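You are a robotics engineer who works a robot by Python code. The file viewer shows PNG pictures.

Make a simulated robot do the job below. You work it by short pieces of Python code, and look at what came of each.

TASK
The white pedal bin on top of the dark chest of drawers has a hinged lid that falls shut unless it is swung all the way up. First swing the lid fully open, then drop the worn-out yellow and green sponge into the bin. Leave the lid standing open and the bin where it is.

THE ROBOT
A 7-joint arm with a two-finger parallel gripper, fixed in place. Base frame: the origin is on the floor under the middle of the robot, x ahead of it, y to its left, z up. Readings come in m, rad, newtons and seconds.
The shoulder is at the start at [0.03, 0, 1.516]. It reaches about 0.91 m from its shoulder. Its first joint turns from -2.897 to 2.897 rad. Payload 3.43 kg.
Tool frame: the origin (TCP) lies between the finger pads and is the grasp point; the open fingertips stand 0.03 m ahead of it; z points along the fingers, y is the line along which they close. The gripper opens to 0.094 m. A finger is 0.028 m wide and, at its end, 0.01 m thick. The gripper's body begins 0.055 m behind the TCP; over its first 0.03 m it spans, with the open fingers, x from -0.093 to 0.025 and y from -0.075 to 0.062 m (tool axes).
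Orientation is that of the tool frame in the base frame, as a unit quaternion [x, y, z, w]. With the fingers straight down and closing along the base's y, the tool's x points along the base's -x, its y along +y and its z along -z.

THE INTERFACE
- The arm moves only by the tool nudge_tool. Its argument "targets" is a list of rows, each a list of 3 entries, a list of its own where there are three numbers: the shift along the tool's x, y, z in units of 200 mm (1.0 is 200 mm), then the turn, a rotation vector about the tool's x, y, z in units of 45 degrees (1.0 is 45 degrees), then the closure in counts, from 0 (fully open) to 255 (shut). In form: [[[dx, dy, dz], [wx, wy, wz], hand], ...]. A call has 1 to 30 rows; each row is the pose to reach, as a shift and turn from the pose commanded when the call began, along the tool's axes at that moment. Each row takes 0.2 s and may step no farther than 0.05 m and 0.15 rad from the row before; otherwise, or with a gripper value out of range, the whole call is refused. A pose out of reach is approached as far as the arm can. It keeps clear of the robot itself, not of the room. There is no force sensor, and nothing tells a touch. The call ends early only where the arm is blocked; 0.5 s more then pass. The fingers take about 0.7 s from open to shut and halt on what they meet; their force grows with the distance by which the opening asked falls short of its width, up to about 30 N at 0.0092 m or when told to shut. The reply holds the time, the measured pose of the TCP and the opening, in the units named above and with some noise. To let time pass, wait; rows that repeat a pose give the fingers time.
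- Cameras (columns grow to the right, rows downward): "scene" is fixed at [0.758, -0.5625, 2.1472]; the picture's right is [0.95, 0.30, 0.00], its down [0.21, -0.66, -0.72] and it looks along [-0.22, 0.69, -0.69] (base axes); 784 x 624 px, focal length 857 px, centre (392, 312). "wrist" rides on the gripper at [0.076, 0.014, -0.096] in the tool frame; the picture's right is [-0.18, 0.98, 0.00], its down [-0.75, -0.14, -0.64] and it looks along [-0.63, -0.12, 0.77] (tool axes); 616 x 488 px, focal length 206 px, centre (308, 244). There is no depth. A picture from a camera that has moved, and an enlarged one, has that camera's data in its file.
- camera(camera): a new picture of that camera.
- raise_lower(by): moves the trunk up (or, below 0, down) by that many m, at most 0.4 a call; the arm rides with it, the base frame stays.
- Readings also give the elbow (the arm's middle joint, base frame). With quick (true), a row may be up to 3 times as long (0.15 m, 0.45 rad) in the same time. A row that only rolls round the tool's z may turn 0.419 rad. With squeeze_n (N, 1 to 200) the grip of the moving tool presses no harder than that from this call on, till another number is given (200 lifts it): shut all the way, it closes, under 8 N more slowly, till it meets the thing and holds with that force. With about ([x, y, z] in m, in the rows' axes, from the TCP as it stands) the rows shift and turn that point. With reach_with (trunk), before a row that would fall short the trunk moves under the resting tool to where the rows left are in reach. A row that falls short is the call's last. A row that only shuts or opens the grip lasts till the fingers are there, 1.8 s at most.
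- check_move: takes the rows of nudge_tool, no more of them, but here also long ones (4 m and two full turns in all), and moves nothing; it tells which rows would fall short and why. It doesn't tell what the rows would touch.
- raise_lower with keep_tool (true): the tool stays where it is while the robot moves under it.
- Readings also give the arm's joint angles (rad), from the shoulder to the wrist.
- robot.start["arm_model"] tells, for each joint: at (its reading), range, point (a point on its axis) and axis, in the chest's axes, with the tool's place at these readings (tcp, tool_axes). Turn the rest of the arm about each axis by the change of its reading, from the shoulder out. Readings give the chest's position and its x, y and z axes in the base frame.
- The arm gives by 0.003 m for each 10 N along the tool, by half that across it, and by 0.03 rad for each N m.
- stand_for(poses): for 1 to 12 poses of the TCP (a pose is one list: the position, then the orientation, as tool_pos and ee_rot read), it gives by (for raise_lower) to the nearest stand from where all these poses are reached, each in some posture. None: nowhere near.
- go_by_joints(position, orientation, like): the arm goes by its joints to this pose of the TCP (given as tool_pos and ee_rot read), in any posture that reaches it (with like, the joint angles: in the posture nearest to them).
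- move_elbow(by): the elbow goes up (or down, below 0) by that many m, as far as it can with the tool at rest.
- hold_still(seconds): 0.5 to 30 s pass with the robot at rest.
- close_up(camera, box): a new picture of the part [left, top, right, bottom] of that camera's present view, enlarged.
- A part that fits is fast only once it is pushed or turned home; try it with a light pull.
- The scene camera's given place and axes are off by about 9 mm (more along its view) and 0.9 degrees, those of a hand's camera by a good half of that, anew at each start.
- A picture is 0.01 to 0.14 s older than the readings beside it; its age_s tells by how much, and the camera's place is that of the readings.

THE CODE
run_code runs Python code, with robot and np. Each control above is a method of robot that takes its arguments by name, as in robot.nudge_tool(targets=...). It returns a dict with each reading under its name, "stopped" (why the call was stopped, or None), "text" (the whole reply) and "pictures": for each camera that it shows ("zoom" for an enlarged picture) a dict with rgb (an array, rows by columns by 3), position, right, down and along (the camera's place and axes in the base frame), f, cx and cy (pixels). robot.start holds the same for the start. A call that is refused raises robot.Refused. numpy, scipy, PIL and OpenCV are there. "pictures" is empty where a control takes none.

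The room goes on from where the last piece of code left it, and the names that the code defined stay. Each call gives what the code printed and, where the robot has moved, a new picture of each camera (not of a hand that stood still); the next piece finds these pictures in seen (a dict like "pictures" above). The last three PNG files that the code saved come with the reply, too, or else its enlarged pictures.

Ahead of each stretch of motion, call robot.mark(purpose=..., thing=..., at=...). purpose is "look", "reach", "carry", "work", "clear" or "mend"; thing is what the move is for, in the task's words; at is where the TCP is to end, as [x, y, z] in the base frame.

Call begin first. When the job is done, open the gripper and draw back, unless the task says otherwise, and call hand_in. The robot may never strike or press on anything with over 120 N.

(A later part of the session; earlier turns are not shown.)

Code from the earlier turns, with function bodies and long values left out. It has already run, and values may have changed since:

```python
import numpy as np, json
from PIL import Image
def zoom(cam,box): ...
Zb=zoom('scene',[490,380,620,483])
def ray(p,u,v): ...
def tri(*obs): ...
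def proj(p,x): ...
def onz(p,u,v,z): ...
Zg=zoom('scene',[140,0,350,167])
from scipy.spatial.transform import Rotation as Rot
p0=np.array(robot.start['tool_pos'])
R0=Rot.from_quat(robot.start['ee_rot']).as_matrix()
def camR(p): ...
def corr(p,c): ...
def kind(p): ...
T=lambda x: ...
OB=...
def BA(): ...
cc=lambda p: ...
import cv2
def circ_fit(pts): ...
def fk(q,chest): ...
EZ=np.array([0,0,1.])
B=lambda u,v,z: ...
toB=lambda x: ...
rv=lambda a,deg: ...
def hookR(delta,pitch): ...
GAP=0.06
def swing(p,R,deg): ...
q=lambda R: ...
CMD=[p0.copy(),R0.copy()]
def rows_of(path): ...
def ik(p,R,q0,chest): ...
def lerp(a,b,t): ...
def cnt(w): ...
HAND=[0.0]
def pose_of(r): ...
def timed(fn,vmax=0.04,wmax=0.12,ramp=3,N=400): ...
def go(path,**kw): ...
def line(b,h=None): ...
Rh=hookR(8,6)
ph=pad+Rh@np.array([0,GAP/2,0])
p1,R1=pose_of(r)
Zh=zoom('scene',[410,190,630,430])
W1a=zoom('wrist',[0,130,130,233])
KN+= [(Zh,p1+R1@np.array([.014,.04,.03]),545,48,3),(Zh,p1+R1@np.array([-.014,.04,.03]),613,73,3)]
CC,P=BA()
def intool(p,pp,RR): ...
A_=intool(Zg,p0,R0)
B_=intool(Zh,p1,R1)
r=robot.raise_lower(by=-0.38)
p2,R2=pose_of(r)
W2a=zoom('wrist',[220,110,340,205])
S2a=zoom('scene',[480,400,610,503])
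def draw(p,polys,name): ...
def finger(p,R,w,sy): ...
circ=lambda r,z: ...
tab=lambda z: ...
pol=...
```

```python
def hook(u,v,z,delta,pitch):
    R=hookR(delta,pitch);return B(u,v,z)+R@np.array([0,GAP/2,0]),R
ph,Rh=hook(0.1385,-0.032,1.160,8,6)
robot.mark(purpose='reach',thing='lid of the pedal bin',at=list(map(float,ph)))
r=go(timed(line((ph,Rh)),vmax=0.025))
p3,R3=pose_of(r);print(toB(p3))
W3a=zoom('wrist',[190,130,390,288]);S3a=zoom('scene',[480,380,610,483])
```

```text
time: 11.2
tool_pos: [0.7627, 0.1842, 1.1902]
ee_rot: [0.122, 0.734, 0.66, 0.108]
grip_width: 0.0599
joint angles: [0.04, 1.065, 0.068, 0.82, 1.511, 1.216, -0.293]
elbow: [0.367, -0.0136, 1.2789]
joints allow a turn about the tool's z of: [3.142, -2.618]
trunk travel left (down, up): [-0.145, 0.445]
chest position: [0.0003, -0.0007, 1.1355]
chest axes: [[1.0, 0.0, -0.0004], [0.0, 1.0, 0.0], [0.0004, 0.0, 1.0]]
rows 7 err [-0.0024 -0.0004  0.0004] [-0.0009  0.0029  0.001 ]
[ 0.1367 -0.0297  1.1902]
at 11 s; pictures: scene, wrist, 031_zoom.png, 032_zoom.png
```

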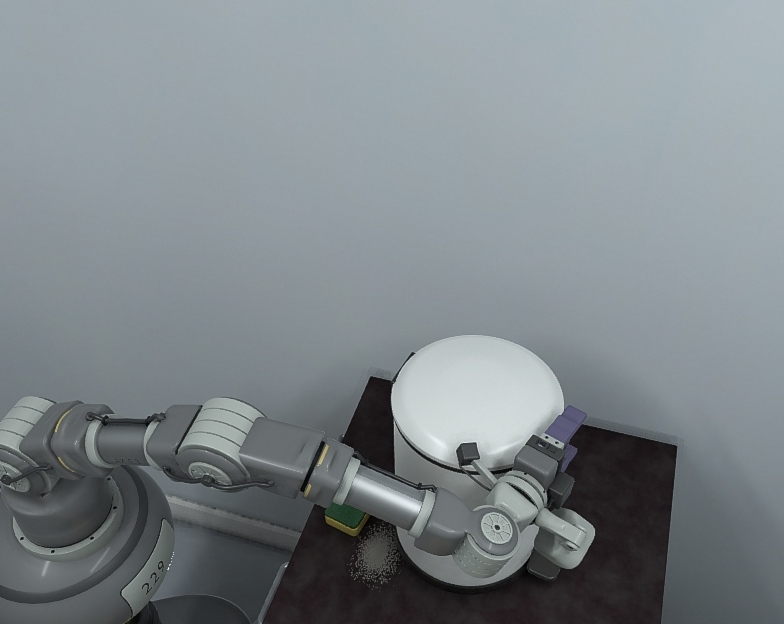

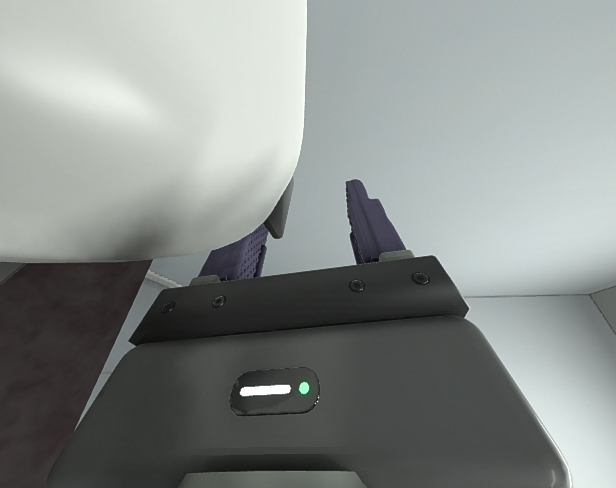

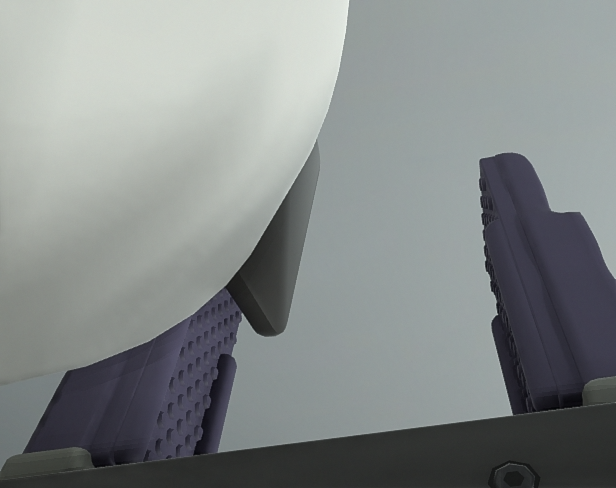

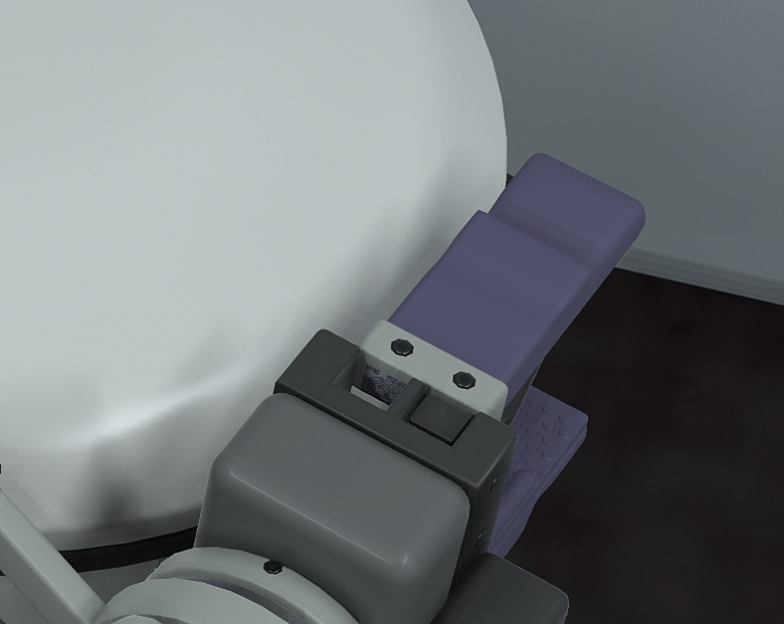

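```python
sm=lambda x:(lambda t:t*t*(3-2*t))(float(np.clip(x,0,1)))
def lidpose(a):
    k=sm((a-3)/45)
    p,R=hook(0.1385-0.005*k,-0.032-0.001*k,1.160,8-11*k,6-2*k)
    return swing(p,R,a)
path=timed(lambda s:(*lidpose(80*s),HAND[0]),vmax=0.022,wmax=0.09,ramp=4)
print(len(path),robot.check_move(targets=rows_of(path))['text'])
robot.mark(purpose='work',thing='lid of the pedal bin',at=list(map(float,lidpose(100)[0])))
r=go(path)
p4,R4=pose_of(r)
```

```text
21 every row is in reach
time: 15.8
tool_pos: [0.5294, 0.2272, 1.4265]
ee_rot: [-0.396, 0.611, 0.466, 0.503]
grip_width: 0.0599
joint angles: [0.049, 0.216, 0.136, 1.599, 1.564, 1.223, -1.635]
elbow: [0.1422, 0.0001, 1.4825]
joints allow a turn about the tool's z of: [4.538, -1.222]
trunk travel left (down, up): [-0.145, 0.445]
chest position: [0.0001, -0.0007, 1.1353]
chest axes: [[1.0, 0.0, -0.0002], [0.0, 1.0, 0.0], [0.0002, 0.0, 1.0]]
rows 21 err [-0.0016  0.     -0.0004] [ 0.0038  0.0005 -0.0003]
at 16 s; pictures: scene, wrist
```

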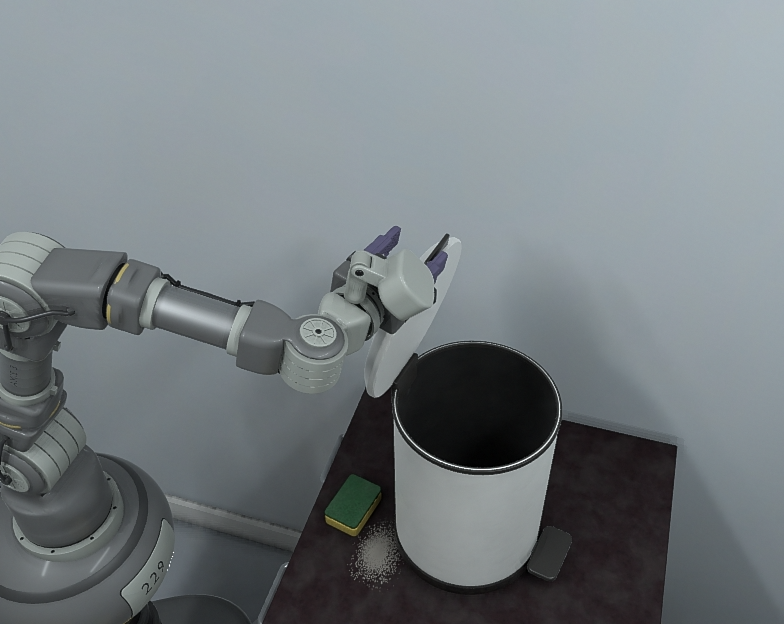

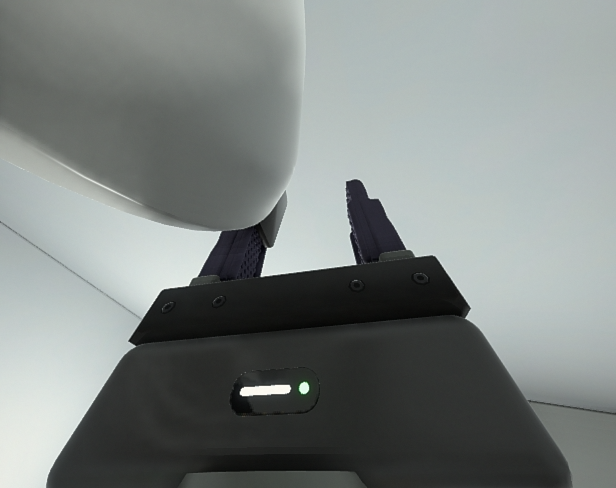

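```python
W4a=zoom('wrist',[190,130,390,288]);S4a=zoom('scene',[320,210,570,409])
def lidpts(a):
    f=lambda x:swing(x,np.eye(3),a)[0]
    return [([f(x) for x in tab(1.1725)],(255,0,0)),([f(B(.122*np.cos(t),.122*np.sin(t),1.168)) for t in np.linspace(0,2*np.pi,90)],(0,200,0))]
draw(S4a,lidpts(78.3),'b.png');draw(W4a,lidpts(78.3)[:1],'a.png')
```

```text
at 16 s; pictures: b.png, a.png
```

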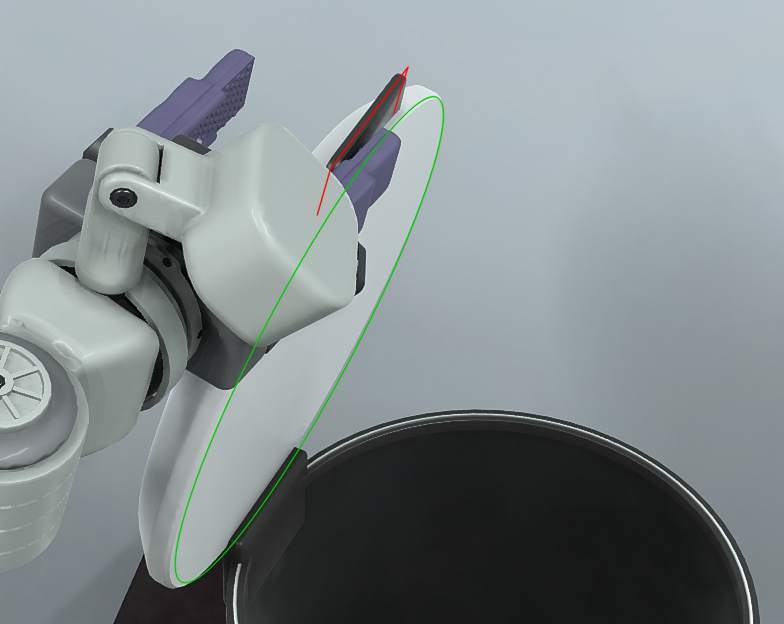

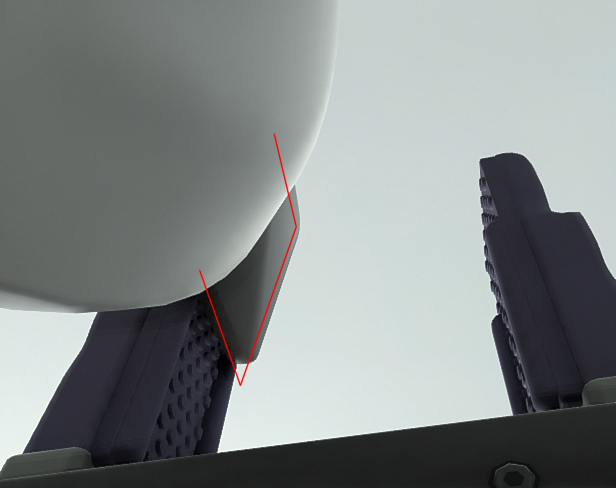

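```python
path=timed(lambda s:(*lidpose(80+16*s),HAND[0]),vmax=0.014,wmax=0.09,ramp=2)
r=go(path)
p5,R5=pose_of(r)
W5a=zoom('wrist',[190,130,390,288]);S5a=zoom('scene',[280,210,530,409])
draw(S5a,lidpts(94.5),'b.png');draw(W5a,lidpts(94.5)[:1]+lidpts(100)[:1]+lidpts(105)[:1],'a.png')
```

```text
time: 17.8
tool_pos: [0.4584, 0.2387, 1.4245]
ee_rot: [-0.471, 0.549, 0.388, 0.571]
grip_width: 0.0599
joint angles: [0.04, 0.024, 0.152, 1.852, 1.639, 1.194, -1.99]
elbow: [0.0766, 0.0057, 1.4983]
joints allow a turn about the tool's z of: [4.887, -0.873]
trunk travel left (down, up): [-0.145, 0.445]
chest position: [0.0001, -0.0007, 1.1353]
chest axes: [[1.0, 0.0, -0.0002], [0.0, 1.0, 0.0], [0.0002, 0.0, 1.0]]
rows 7 err [-0.0021 -0.0019  0.0006] [-0.003  -0.0033 -0.0012]
at 18 s; pictures: scene, wrist, b.png, a.png
```

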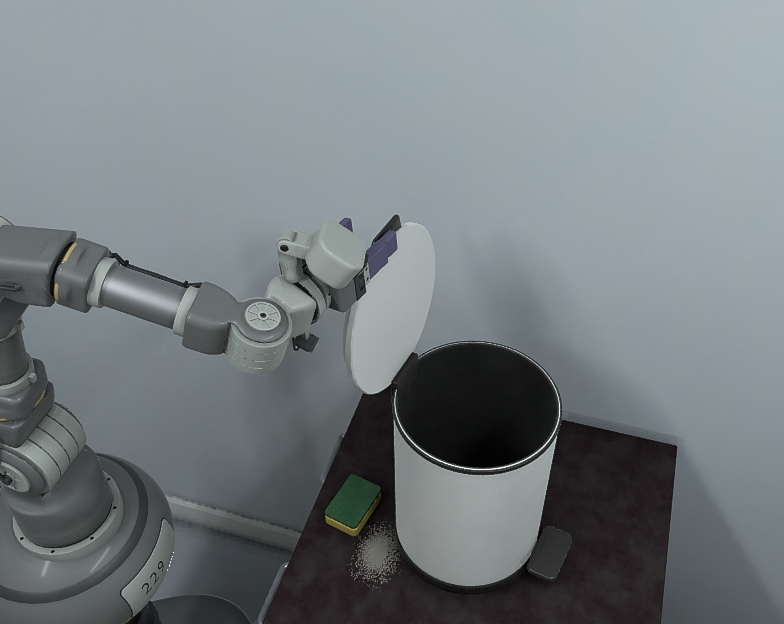

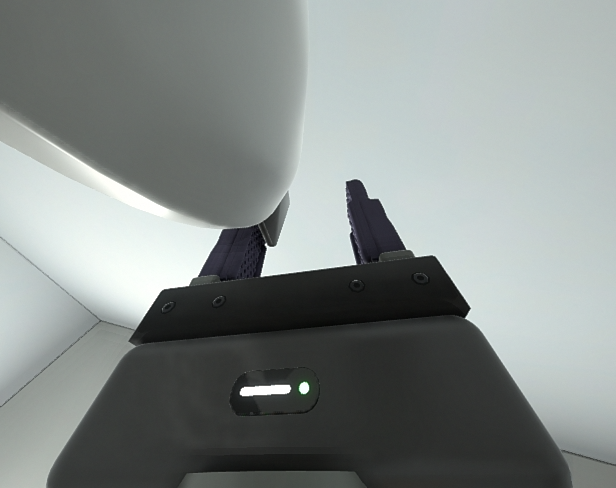

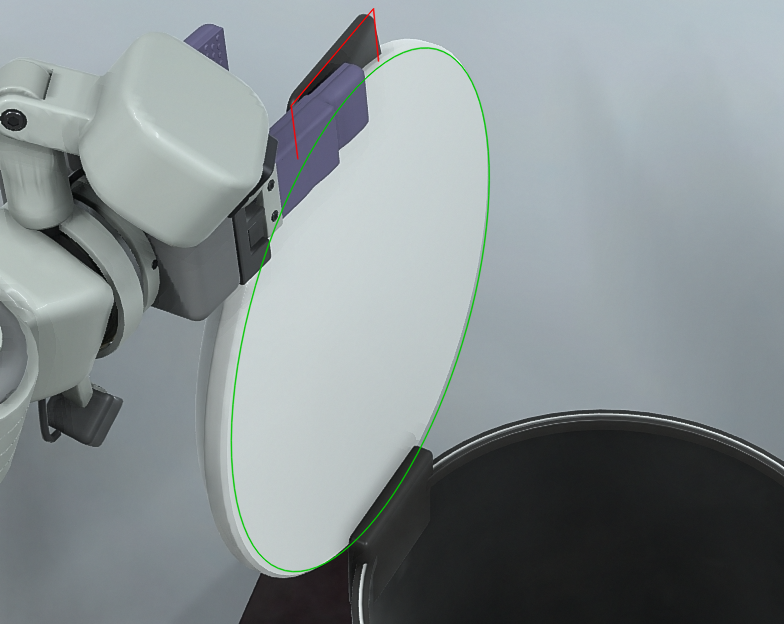

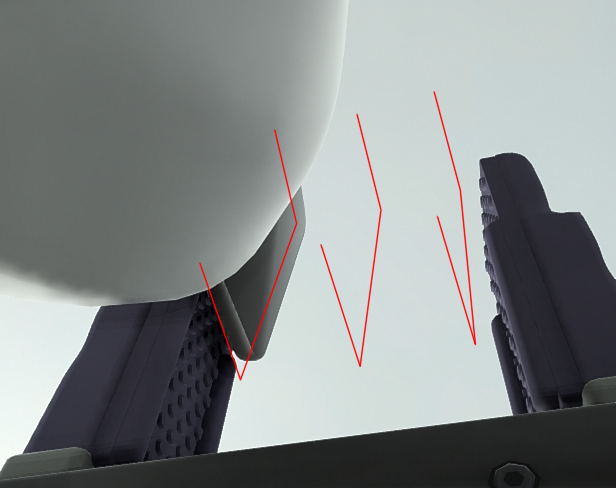

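```python
import time
time.sleep(2)
rr=robot.close_up(camera='wrist',box=[230,170,330,249]);print(rr['text'])
S5b=zoom('scene',[370,330,600,600])
```

```text
6.16 times; it has an f, cx and cy of its own
at 18 s; pictures: 043_zoom.png, 044_zoom.png
```

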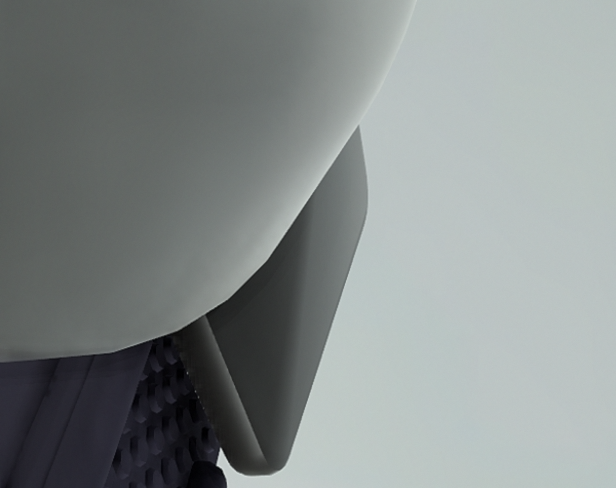

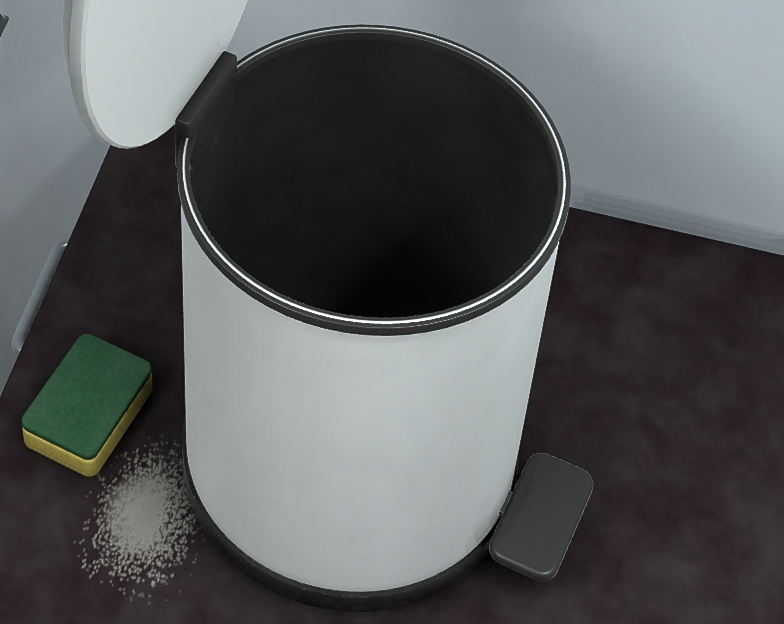

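```python
def shift(a,b,box):
    l,t,r_,bt=box
    A=cv2.cvtColor(a['rgb'],cv2.COLOR_RGB2GRAY).astype(np.float32);Bm=cv2.cvtColor(b['rgb'],cv2.COLOR_RGB2GRAY).astype(np.float32)
    m=40;tp=A[t:bt,l:r_];res=cv2.matchTemplate(Bm[max(t-m,0):bt+m,max(l-m,0):r_+m],tp,cv2.TM_CCOEFF_NORMED);_,v,_,loc=cv2.minMaxLoc(res)
    return (loc[0]-(l-max(l-m,0)),loc[1]-(t-max(t-m,0)),round(v,3))
def bincheck():
    z=zoom('scene',[370,330,600,600]);print('rim',shift(S5b,z,(430,200,580,340)),'pedal',shift(S5b,z,(480,445,600,584)),'base',shift(S5b,z,(190,480,330,584)));return z
r=go([(*lidpose(a),HAND[0]) for a in (97.2,98.8,100.0,100.5)])
W6a=zoom('wrist',[190,130,390,288]);z=bincheck()
draw(W6a,lidpts(95)[:1]+lidpts(100)[:1]+lidpts(105)[:1]+lidpts(110)[:1],'a.png');Image.fromarray(z['rgb']).save('b.png')
```

```text
time: 19.4
tool_pos: [0.4429, 0.243, 1.4197]
ee_rot: [-0.488, 0.53, 0.367, 0.588]
grip_width: 0.0611
joint angles: [0.033, -0.023, 0.157, 1.916, 1.665, 1.187, -2.093]
elbow: [0.0588, 0.0066, 1.5005]
joints allow a turn about the tool's z of: [5.061, -0.873]
trunk travel left (down, up): [-0.145, 0.445]
chest position: [0.0007, -0.001, 1.1354]
chest axes: [[1.0, 0.0, -0.0007], [0.0, 1.0, 0.0002], [0.0007, -0.0002, 1.0]]
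rows 4 err [ 0.0018 -0.0013  0.0003] [ 0.0001  0.0004 -0.0019]
rim (-15, 0, 0.945) pedal (-6, 7, 0.947) base (-6, 6, 0.995)
at 19 s; pictures: scene, wrist, a.png, b.png
```

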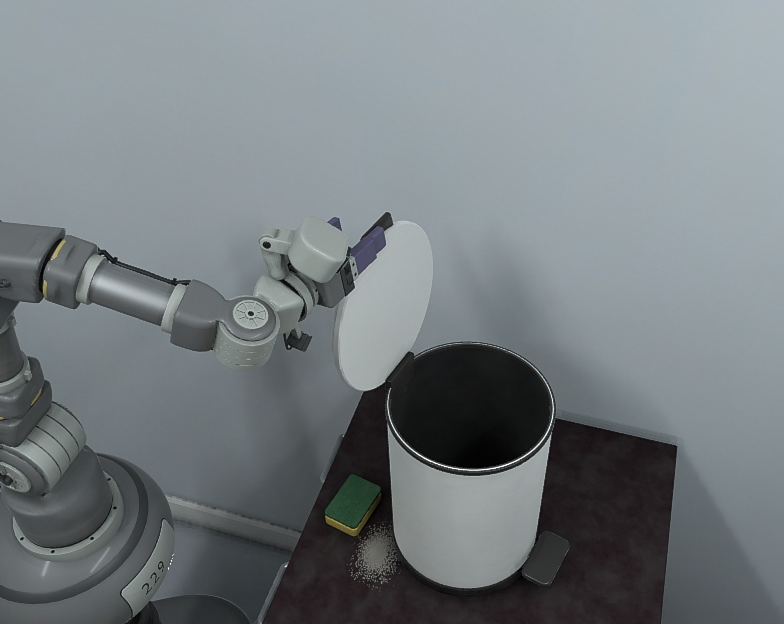

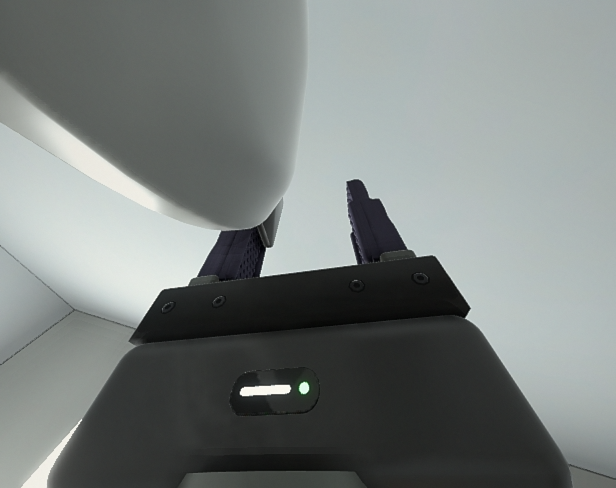

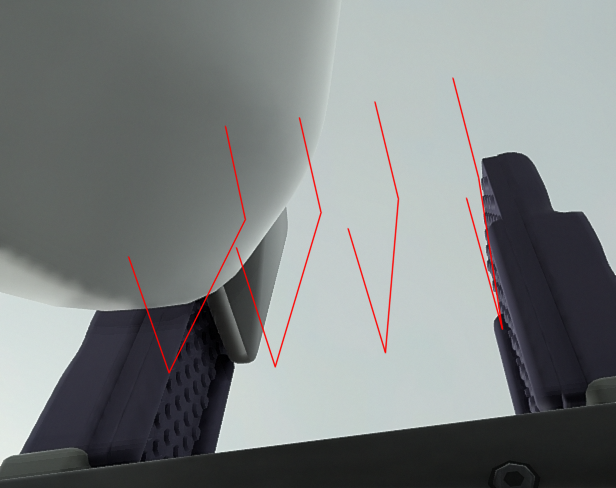

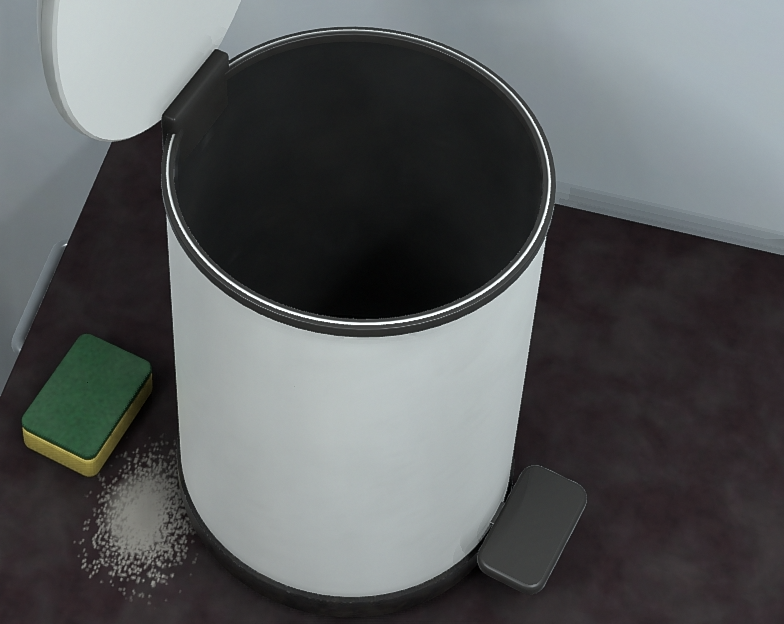

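```python
robot.mark(purpose='mend',thing='pedal bin',at=list(map(float,lidpose(94.0)[0])))
r=go([(*lidpose(a),HAND[0]) for a in (100,99.1,98.2,97.3,96.5,95.7,94.8,94.0)])
W7a=zoom('wrist',[190,130,390,288]);z=bincheck()
draw(W7a,lidpts(90)[:1]+lidpts(95)[:1]+lidpts(100)[:1],'a.png');Image.fromarray(z['rgb']).save('b.png')
```

```text
time: 21.6
tool_pos: [0.4677, 0.2382, 1.4264]
ee_rot: [-0.462, 0.555, 0.4, 0.564]
grip_width: 0.0599
joint angles: [0.04, 0.051, 0.15, 1.819, 1.632, 1.203, -1.95]
elbow: [0.0846, 0.0035, 1.4947]
joints allow a turn about the tool's z of: [4.887, -1.047]
trunk travel left (down, up): [-0.145, 0.445]
chest position: [0.0002, -0.0007, 1.1353]
chest axes: [[1.0, 0.0, -0.0002], [0.0, 1.0, 0.0], [0.0002, 0.0, 1.0]]
rows 8 err [-0.0015 -0.0008  0.001 ] [ 0.0027 -0.0048  0.0023]
rim (-6, 9, 0.988) pedal (-6, 10, 0.94) base (-6, 9, 0.996)
at 22 s; pictures: scene, wrist, a.png, b.png
```

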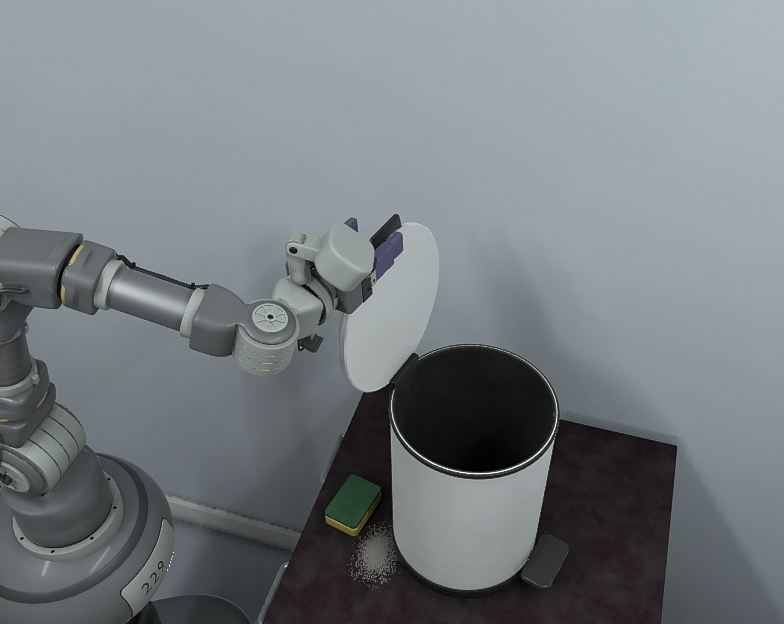

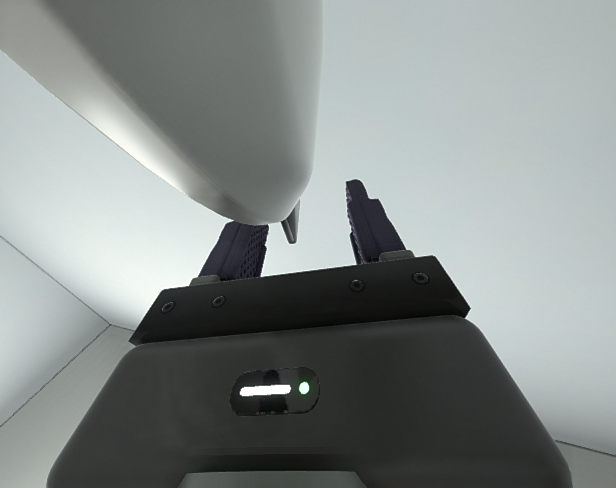

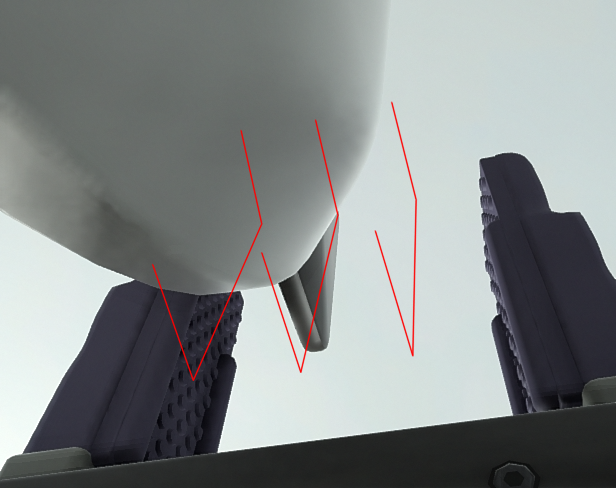

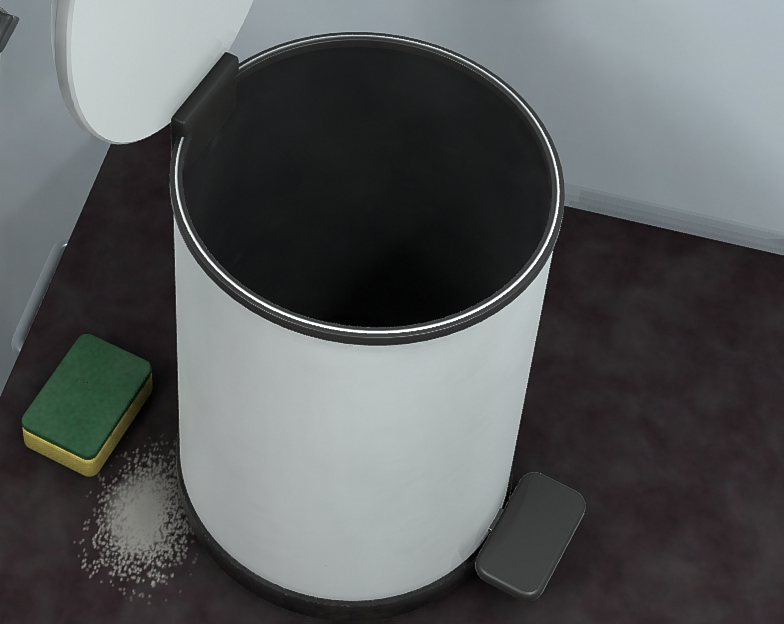

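```python
S7=z
print(circ_fit([onz(cc(S5b),u,v,1.167) for u,v in [(184,170),(363,29),(566,185),(385,323),(240,270),(520,275),(500,72)]]))
c_new=circ_fit([onz(cc(S7),u,v,1.167) for u,v in [(177,178),(357,36),(560,194),(379,332),(233,279),(514,284),(494,80)]]);print(c_new)
for im,pts in ((S5b,[(177,122),(226,52)]),(S7,[(172,123),(227,53)])):
    a,b=[onz(cc(im),u,v,1.176) for u,v in pts];print(a,b,np.degrees(np.arctan2(*(b-a)[[0,1]])))
BC2=np.array([0.633,0.231,0]);y2=np.radians(-14.8);U2=np.array([np.cos(y2),np.sin(y2),0]);V2=np.cross(EZ,U2)
HG2=BC2-0.124*U2+1.17*EZ;Q2=rv(-V2,95);LU=Q2@U2;LW=Q2@EZ;LC=HG2+0.124*LU
def cyl(rad,h,R_,lo,hi):
    a=rad-R_;b=max(lo-h,h-hi);return min(max(a,b),0)+np.hypot(max(a,0),max(b,0))
def d_bin(x): return cyl(np.linalg.norm((x-BC2)[:2]),x[2],0.123,0.81,1.177)
def d_lid(x):
    d=x-LC;w=d@LW;return min(cyl(np.linalg.norm(d-w*LW),w,0.123,-0.003,0.03),np.linalg.norm(x-(LC+0.125*LU))-0.04)
def d_tab(x): return x[2]-0.817 if x[0]>0.31 else 1
def spheres(p,R,w):
    S=[((sx*.007,sy*(w/2+.006),zz),.008) for sx in(-1,1) for sy in(-1,1) for zz in(.023,.01,-.01)]
    S+=[((0,sy*(w/2+.012),-.04),.02) for sy in(-1,1)]+[((0,yy,-.08),.033) for yy in(-.035,0,.035)]
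    S+=[((-.065,-.047,-.104),.043),((-.04,-.03,-.075),.025),((.089,.013,-.109),.022),((-.08,-.007,-.14),.025),((0,0,-.14),.05),((0,0,-.205),.062)]
    return [(p+R@np.array(c),r_) for c,r_ in S]
def audit(path,q0,chest,show=True):
    qq=np.array(q0)
    for i,(p,R,h) in enumerate(path):
        qq,e=ik(p,R,qq,chest);pts=fk(qq,chest)[2];S=spheres(p,R,0.094*(1-h/255))
        A=[(pts[3]+(pts[5]-pts[3])*t,.075) for t in np.linspace(0,.85,7)]
        f=lambda SS,d:min(d(c)-r_ for c,r_ in SS)
        if show:print(i,p.round(3),qq.round(2),'e%.2f hand: bin %.3f lid %.3f tab %.3f arm: bin %.3f lid %.3f'%(e,f(S,d_bin),f(S,d_lid),f(S,d_tab),f(A,d_bin),f(A,d_lid)))
    return qq
ys=np.radians(-12);SA=np.array([np.cos(ys),np.sin(ys),0]);SB=np.cross(EZ,SA);SC=np.array([0.432,0.218,0])
def graspR(tilt,side=0):
    R=np.column_stack([-SB,-SA,-EZ]);return rv(SB,-side)@rv(SA,tilt)@R
Rg=graspR(40,3);print(Rg)
pg=SC-0.02*SB+0.852*EZ;pp=pg-Rg[:,2]*0.085
from scipy.interpolate import CubicSpline,PchipInterpolator
def spline(W):
    W=[(CMD[0].copy(),CMD[1].copy(),HAND[0])]+W
    d=np.r_[0,np.cumsum([np.linalg.norm(b[0]-a[0])+0.05*Rot.from_matrix(a[1].T@b[1]).magnitude()+1e-4 for a,b in zip(W,W[1:])])];d/=d[-1]
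    fp=CubicSpline(d,[w[0] for w in W],bc_type='natural');Rr=W[0][1]
    fr=PchipInterpolator(d,[Rot.from_matrix(Rr.T@w[1]).as_rotvec() for w in W]);fh=PchipInterpolator(d,[w[2] for w in W])
    return lambda s:(fp(s),Rr@Rot.from_rotvec(fr(s)).as_matrix(),float(np.clip(fh(s),0,255)))
pc,Rc=CMD[0].copy(),CMD[1].copy();mix=lambda t:lerp((pc,Rc),(pp,Rg),t)[1]
W=[(pc-Rc[:,2]*0.06,Rc,HAND[0]),(B(-0.178,-0.175,1.385),mix(.15),HAND[0]),(B(-0.2,-0.205,1.25),mix(.5),40),(B(-0.205,-0.195,1.08),mix(.9),0),(pp,Rg,0)]
path=timed(spline(W),vmax=0.042)
chest=np.array(r['chest position']);qn=audit(path,r['joint angles'],chest)
audit([(pg,Rg,0)],qn,chest)
print(robot.check_move(targets=rows_of(path))['text'])
```

```text
(array([0.6334, 0.2362]), np.float64(0.11933412197841556), array([ 0.0009, -0.0002,  0.001 ,  0.0005, -0.0011, -0.0007, -0.0005]))
(array([0.631 , 0.2286]), np.float64(0.11922065282085642), array([ 0.0009,  0.0001,  0.001 ,  0.0004, -0.0011, -0.0004, -0.0008]))
[0.5055 0.2278 1.176 ] [0.5185 0.2955 1.176 ] 10.824238269478563
[0.5027 0.2261 1.176 ] [0.5194 0.2948 1.176 ] 13.61903512434368
[[-0.1264 -0.9768  0.1729]
 [-0.7563  0.2076  0.6204]
 [-0.6419 -0.0523 -0.765 ]]
0 [0.467 0.23  1.427] [ 0.05  0.04  0.14  1.82  1.62  1.22 -1.94] e0.00 hand: bin 0.174 lid -0.017 tab 0.503 arm: bin 0.268 lid 0.113
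1 [0.461 0.207 1.429] [ 0.08  0.02  0.11  1.84  1.61  1.28 -1.93] e0.00 hand: bin 0.186 lid 0.002 tab 0.505 arm: bin 0.281 lid 0.132
2 [0.451 0.17  1.427] [ 0.13 -0.    0.06  1.87  1.58  1.38 -1.94] e0.00 hand: bin 0.203 lid 0.025 tab 0.503 arm: bin 0.299 lid 0.161
3 [0.439 0.133 1.413] [ 0.18 -0.02  0.01  1.9   1.51  1.46 -1.95] e0.00 hand: bin 0.223 lid 0.037 tab 0.495 arm: bin 0.317 lid 0.189
4 [0.427 0.102 1.387] [ 0.23 -0.03 -0.04  1.94  1.41  1.51 -1.99] e0.00 hand: bin 0.209 lid 0.047 tab 0.478 arm: bin 0.330 lid 0.211
5 [0.416 0.083 1.351] [ 0.25 -0.02 -0.06  2.01  1.33  1.52 -2.05] e0.00 hand: bin 0.184 lid 0.052 tab 0.452 arm: bin 0.332 lid 0.221
6 [0.408 0.076 1.311] [ 0.26 -0.02 -0.07  2.07  1.25  1.47 -2.12] e0.00 hand: bin 0.156 lid 0.052 tab 0.423 arm: bin 0.325 lid 0.220
7 [0.401 0.075 1.269] [ 0.25 -0.01 -0.06  2.14  1.18  1.39 -2.18] e0.00 hand: bin 0.130 lid 0.056 tab 0.393 arm: bin 0.313 lid 0.213
8 [0.397 0.075 1.228] [ 0.24  0.02 -0.05  2.2   1.14  1.3  -2.24] e0.00 hand: bin 0.113 lid 0.067 tab 0.363 arm: bin 0.299 lid 0.204
9 [0.394 0.075 1.186] [ 0.23  0.05 -0.04  2.25  1.1   1.19 -2.28] e0.00 hand: bin 0.104 lid 0.086 tab 0.334 arm: bin 0.283 lid 0.193
10 [0.394 0.077 1.144] [ 0.2   0.1  -0.03  2.29  1.08  1.06 -2.32] e0.00 hand: bin 0.102 lid 0.082 tab 0.296 arm: bin 0.264 lid 0.180
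11 [0.395 0.082 1.102] [ 0.17  0.17 -0.01  2.32  1.1   0.94 -2.38] e0.00 hand: bin 0.098 lid 0.077 tab 0.253 arm: bin 0.242 lid 0.166
12 [0.397 0.09  1.061] [ 0.15  0.26  0.01  2.35  1.17  0.84 -2.47] e0.00 hand: bin 0.091 lid 0.079 tab 0.212 arm: bin 0.220 lid 0.155
13 [0.401 0.103 1.021] [ 0.12  0.36  0.04  2.36  1.28  0.75 -2.59] e0.00 hand: bin 0.081 lid 0.085 tab 0.172 arm: bin 0.198 lid 0.144
14 [0.405 0.118 0.982] [ 0.1   0.47  0.07  2.35  1.41  0.67 -2.72] e0.00 hand: bin 0.070 lid 0.096 tab 0.132 arm: bin 0.177 lid 0.135
15 [0.409 0.132 0.948] [ 0.07  0.57  0.1   2.33  1.55  0.62 -2.85] e0.00 hand: bin 0.059 lid 0.111 tab 0.098 arm: bin 0.161 lid 0.125
16 [0.412 0.142 0.926] [ 0.05  0.64  0.11  2.31  1.64  0.6  -2.94] e0.00 hand: bin 0.051 lid 0.123 tab 0.076 arm: bin 0.151 lid 0.119
17 [0.413 0.146 0.917] [ 0.04  0.67  0.11  2.31  1.68  0.6  -2.97] e0.00 hand: bin 0.048 lid 0.128 tab 0.067 arm: bin 0.147 lid 0.116
0 [0.428 0.198 0.852] [-0.41  0.89 -0.24  2.18  1.95  0.83 -3.  ] e0.00 hand: bin 0.013 lid 0.158 tab 0.002 arm: bin 0.097 lid 0.049
every row is in reach
at 22 s; pictures: scene, wrist
```

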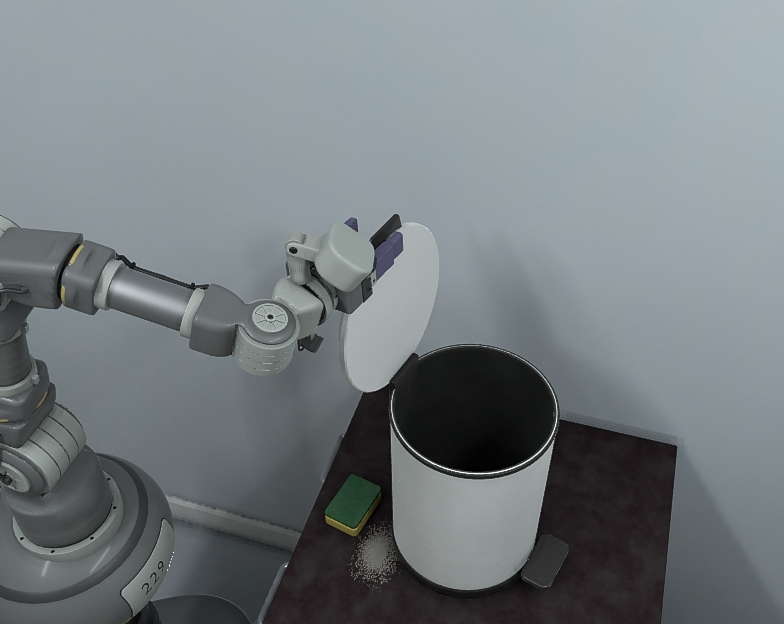

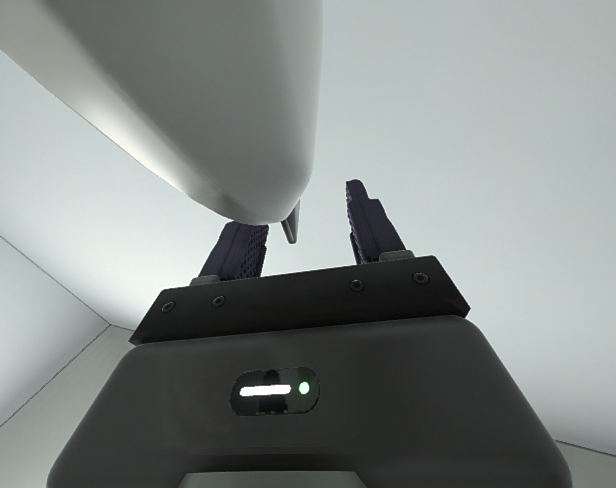

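```python
BC2=np.array([0.632,0.2305,0]);y2=np.radians(-13.7);U2=np.array([np.cos(y2),np.sin(y2),0]);V2=np.cross(EZ,U2)
HG2=BC2-0.124*U2+1.17*EZ;Q2=rv(-V2,95);LU=Q2@U2;LW=Q2@EZ;LC=HG2+0.124*LU
RgA=graspR(35,0);Rg=RgA@rv(EZ,180)
pg=SC-0.018*SB+0.853*EZ;pp=pg-Rg[:,2]*0.085
W=[(pc-Rc[:,2]*0.06,Rc,HAND[0]),(B(-0.178,-0.175,1.385),Rc,HAND[0]),(B(-0.2,-0.205,1.25),Rc,40),(B(-0.2,-0.19,1.08),Rc,0),(pp,Rc,0)]
f0=spline(W)
def f1(s):
    p,_,h=f0(s);t=float(np.clip((s-0.13)/0.84,0,1));k=0.6*t+0.4*sm(t)
    return p,lerp((pc,Rc),(pp,RgA),k)[1]@rv(EZ,180*k),h
path=timed(f1,vmax=0.042,wmax=0.142,ramp=2.5)
qn=audit(path,r['joint angles'],chest)
qg=audit([(pg,Rg,0)],qn,chest)
print(len(path))
```

```text
0 [0.466 0.228 1.427] [ 0.05  0.04  0.14  1.82  1.62  1.22 -1.94] e0.00 hand: bin 0.175 lid -0.018 tab 0.503 arm: bin 0.269 lid 0.112
1 [0.459 0.2   1.429] [ 0.09  0.02  0.1   1.84  1.6   1.3  -1.93] e0.00 hand: bin 0.188 lid 0.005 tab 0.506 arm: bin 0.284 lid 0.134
2 [0.448 0.161 1.424] [ 0.15 -0.01  0.05  1.89  1.58  1.4  -1.95] e0.00 hand: bin 0.206 lid 0.026 tab 0.501 arm: bin 0.301 lid 0.164
3 [0.438 0.13  1.41 ] [ 0.19 -0.02  0.    1.92  1.51  1.47 -1.84] e0.00 hand: bin 0.221 lid 0.032 tab 0.493 arm: bin 0.316 lid 0.188
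4 [0.43  0.108 1.393] [ 0.22 -0.02 -0.03  1.95  1.46  1.52 -1.73] e0.00 hand: bin 0.205 lid 0.038 tab 0.483 arm: bin 0.324 lid 0.203
5 [0.423 0.093 1.374] [ 0.24 -0.02 -0.05  1.98  1.41  1.54 -1.63] e0.00 hand: bin 0.190 lid 0.043 tab 0.474 arm: bin 0.328 lid 0.212
6 [0.417 0.084 1.353] [ 0.25 -0.02 -0.06  2.02  1.36  1.54 -1.54] e0.00 hand: bin 0.174 lid 0.048 tab 0.464 arm: bin 0.328 lid 0.216
7 [0.412 0.079 1.332] [ 0.26 -0.01 -0.07  2.05  1.32  1.52 -1.44] e0.00 hand: bin 0.160 lid 0.052 tab 0.455 arm: bin 0.325 lid 0.218
8 [0.407 0.076 1.311] [ 0.26 -0.01 -0.07  2.09  1.29  1.5  -1.35] e0.00 hand: bin 0.148 lid 0.057 tab 0.448 arm: bin 0.321 lid 0.217
9 [0.404 0.075 1.29 ] [ 0.26  0.   -0.07  2.12  1.26  1.47 -1.25] e0.00 hand: bin 0.137 lid 0.056 tab 0.422 arm: bin 0.316 lid 0.214
10 [0.401 0.075 1.269] [ 0.26  0.01 -0.07  2.16  1.23  1.43 -1.15] e0.00 hand: bin 0.131 lid 0.053 tab 0.397 arm: bin 0.309 lid 0.211
11 [0.399 0.075 1.248] [ 0.26  0.03 -0.07  2.19  1.21  1.39 -1.05] e0.00 hand: bin 0.131 lid 0.050 tab 0.373 arm: bin 0.303 lid 0.207
12 [0.398 0.075 1.228] [ 0.25  0.04 -0.06  2.21  1.19  1.35 -0.94] e0.00 hand: bin 0.135 lid 0.049 tab 0.351 arm: bin 0.296 lid 0.203
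13 [0.397 0.076 1.209] [ 0.24  0.06 -0.06  2.23  1.18  1.3  -0.84] e0.00 hand: bin 0.136 lid 0.048 tab 0.330 arm: bin 0.288 lid 0.199
14 [0.396 0.077 1.189] [ 0.23  0.08 -0.06  2.25  1.16  1.26 -0.73] e0.00 hand: bin 0.123 lid 0.051 tab 0.310 arm: bin 0.280 lid 0.194
15 [0.397 0.077 1.17 ] [ 0.22  0.11 -0.06  2.27  1.15  1.21 -0.61] e0.00 hand: bin 0.111 lid 0.056 tab 0.290 arm: bin 0.272 lid 0.189
16 [0.397 0.079 1.151] [ 0.2   0.13 -0.06  2.28  1.15  1.16 -0.5 ] e0.00 hand: bin 0.102 lid 0.064 tab 0.271 arm: bin 0.263 lid 0.183
17 [0.398 0.081 1.132] [ 0.18  0.16 -0.06  2.29  1.15  1.1  -0.39] e0.00 hand: bin 0.096 lid 0.073 tab 0.253 arm: bin 0.253 lid 0.176
18 [0.399 0.083 1.113] [ 0.16  0.19 -0.06  2.3   1.15  1.05 -0.27] e0.00 hand: bin 0.090 lid 0.085 tab 0.236 arm: bin 0.243 lid 0.170
19 [0.401 0.087 1.094] [ 0.14  0.23 -0.06  2.31  1.16  0.99 -0.16] e0.00 hand: bin 0.085 lid 0.095 tab 0.219 arm: bin 0.231 lid 0.162
20 [0.402 0.091 1.074] [ 0.11  0.26 -0.05  2.32  1.17  0.94 -0.04] e0.00 hand: bin 0.080 lid 0.107 tab 0.203 arm: bin 0.219 lid 0.153
21 [0.404 0.097 1.053] [ 0.08  0.3  -0.05  2.32  1.19  0.88  0.07] e0.00 hand: bin 0.075 lid 0.106 tab 0.186 arm: bin 0.205 lid 0.144
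22 [0.406 0.104 1.032] [ 0.04  0.35 -0.05  2.32  1.23  0.82  0.18] e0.00 hand: bin 0.069 lid 0.096 tab 0.169 arm: bin 0.191 lid 0.134
23 [0.409 0.113 1.009] [ 0.01  0.4  -0.04  2.32  1.27  0.75  0.29] e0.00 hand: bin 0.063 lid 0.089 tab 0.151 arm: bin 0.175 lid 0.124
24 [0.411 0.124 0.984] [-0.03  0.46 -0.04  2.3   1.32  0.69  0.39] e0.00 hand: bin 0.057 lid 0.088 tab 0.130 arm: bin 0.159 lid 0.113
25 [0.414 0.137 0.956] [-0.07  0.54 -0.02  2.29  1.39  0.63  0.48] e0.00 hand: bin 0.051 lid 0.094 tab 0.106 arm: bin 0.141 lid 0.100
26 [0.417 0.148 0.933] [-0.1   0.6  -0.    2.27  1.47  0.59  0.49] e0.00 hand: bin 0.045 lid 0.106 tab 0.085 arm: bin 0.129 lid 0.092
27 [0.418 0.153 0.923] [-0.1   0.63  0.01  2.26  1.51  0.57  0.45] e0.00 hand: bin 0.042 lid 0.113 tab 0.075 arm: bin 0.124 lid 0.088
0 [0.428 0.2   0.853] [-0.2   0.85  0.03  2.15  1.8   0.54  0.24] e0.00 hand: bin 0.019 lid 0.151 tab 0.005 arm: bin 0.085 lid 0.056
28
at 22 s; pictures: none, as the robot has not moved
```

```python
print(robot.check_move(targets=rows_of(path))['text'])
robot.mark(purpose='reach',thing='yellow and green sponge',at=list(map(float,pg)))
r=go(path)
p8,R8=pose_of(r)
qg=audit([(p8,R8,0),(pg,Rg,0)],r['joint angles'],np.array(r['chest position']))
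```

```text
every row is in reach
time: 27.7
tool_pos: [0.4166, 0.152, 0.9234]
ee_rot: [0.741, 0.601, 0.231, -0.19]
grip_width: 0.0928
joint angles: [-0.082, 0.632, 0.024, 2.258, 1.496, 0.565, 0.456]
elbow: [0.2733, 0.0185, 1.41]
joints allow a turn about the tool's z of: [2.443, -5.934]
trunk travel left (down, up): [-0.145, 0.445]
chest position: [0.0001, -0.0007, 1.1354]
chest axes: [[1.0, 0.0, -0.0002], [0.0, 1.0, 0.0], [0.0002, 0.0, 1.0]]
rows 28 err [-0.0015 -0.0007  0.0008] [-0.0024  0.0045  0.0028]
0 [0.417 0.152 0.923] [-0.08  0.63  0.02  2.26  1.49  0.56  0.46] e0.00 hand: bin 0.044 lid 0.112 tab 0.075 arm: bin 0.125 lid 0.090
1 [0.428 0.2   0.853] [-0.19  0.85  0.04  2.15  1.8   0.54  0.23] e0.00 hand: bin 0.019 lid 0.151 tab 0.005 arm: bin 0.085 lid 0.057
at 28 s; pictures: scene, wrist
```

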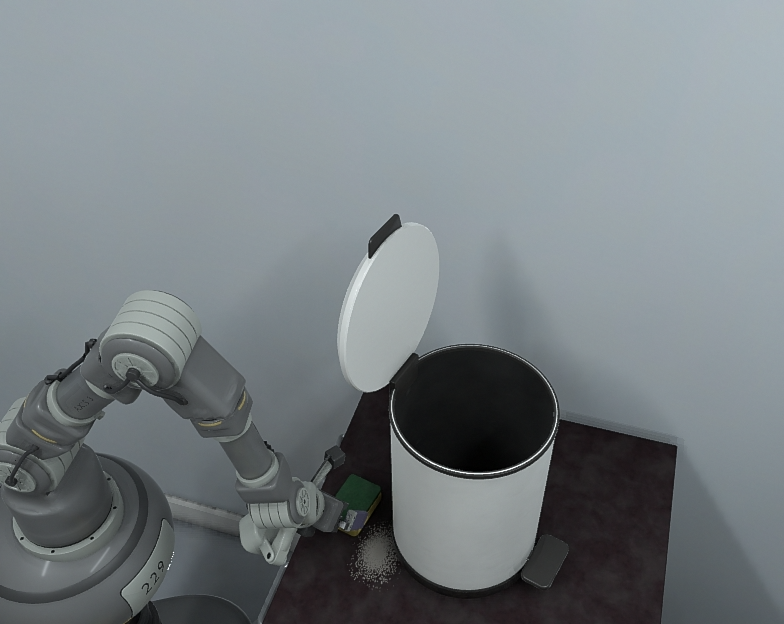

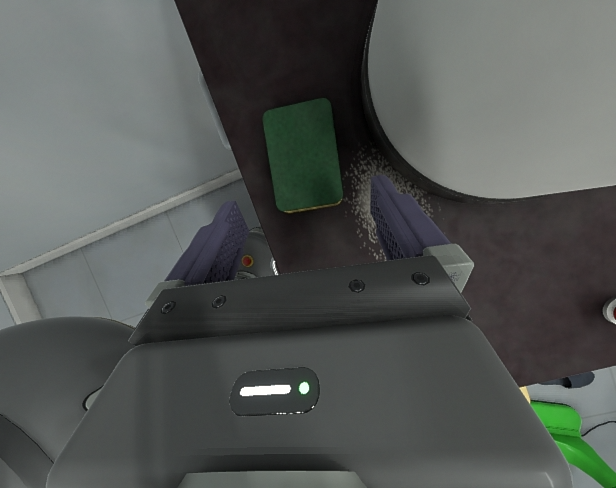

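```python
W8=zoom('wrist',[215,85,405,235])
spg=[P[n] for n in('s1','s2','s3','s4','s1')]
draw(W8,[(spg,(255,0,0)),(finger(pg,Rg,.093,-1),(0,255,255)),(finger(pg,Rg,.093,1),(0,255,255)),(finger(p8,R8,.093,1),(255,255,0)),([np.array([.3605,y,.815]) for y in(.15,.35)],(255,0,255))],'a.png')
```

```text
at 28 s; pictures: a.png
```

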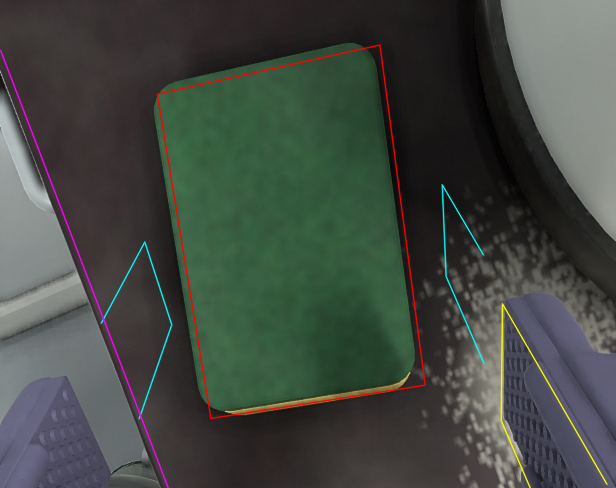

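```python
pg=SC-0.017*SB-0.001*SA+0.8525*EZ
robot.mark(purpose='reach',thing='yellow and green sponge',at=list(map(float,pg)))
path=timed(line((pg,Rg)),vmax=0.025)
path+=[(pg,Rg,0.0),(pg,Rg,255.0)]
r=go(path,squeeze_n=12)
p9,R9=pose_of(r)
```

```text
time: 32.6
tool_pos: [0.4266, 0.2001, 0.852]
ee_rot: [0.741, 0.6, 0.233, -0.189]
grip_width: 0.0517
joint angles: [-0.173, 0.85, 0.063, 2.154, 1.808, 0.518, 0.216]
elbow: [0.3232, 0.0536, 1.3495]
joints allow a turn about the tool's z of: [4.014, -3.316]
trunk travel left (down, up): [-0.145, 0.445]
chest position: [-0.0001, -0.0009, 1.1356]
chest axes: [[1.0, 0.0, 0.0], [0.0, 1.0, 0.0002], [0.0, -0.0002, 1.0]]
rows 9 err [-0.0009 -0.0015 -0.0005] [-0.001   0.0007  0.0001]
at 33 s; pictures: scene, wrist
```

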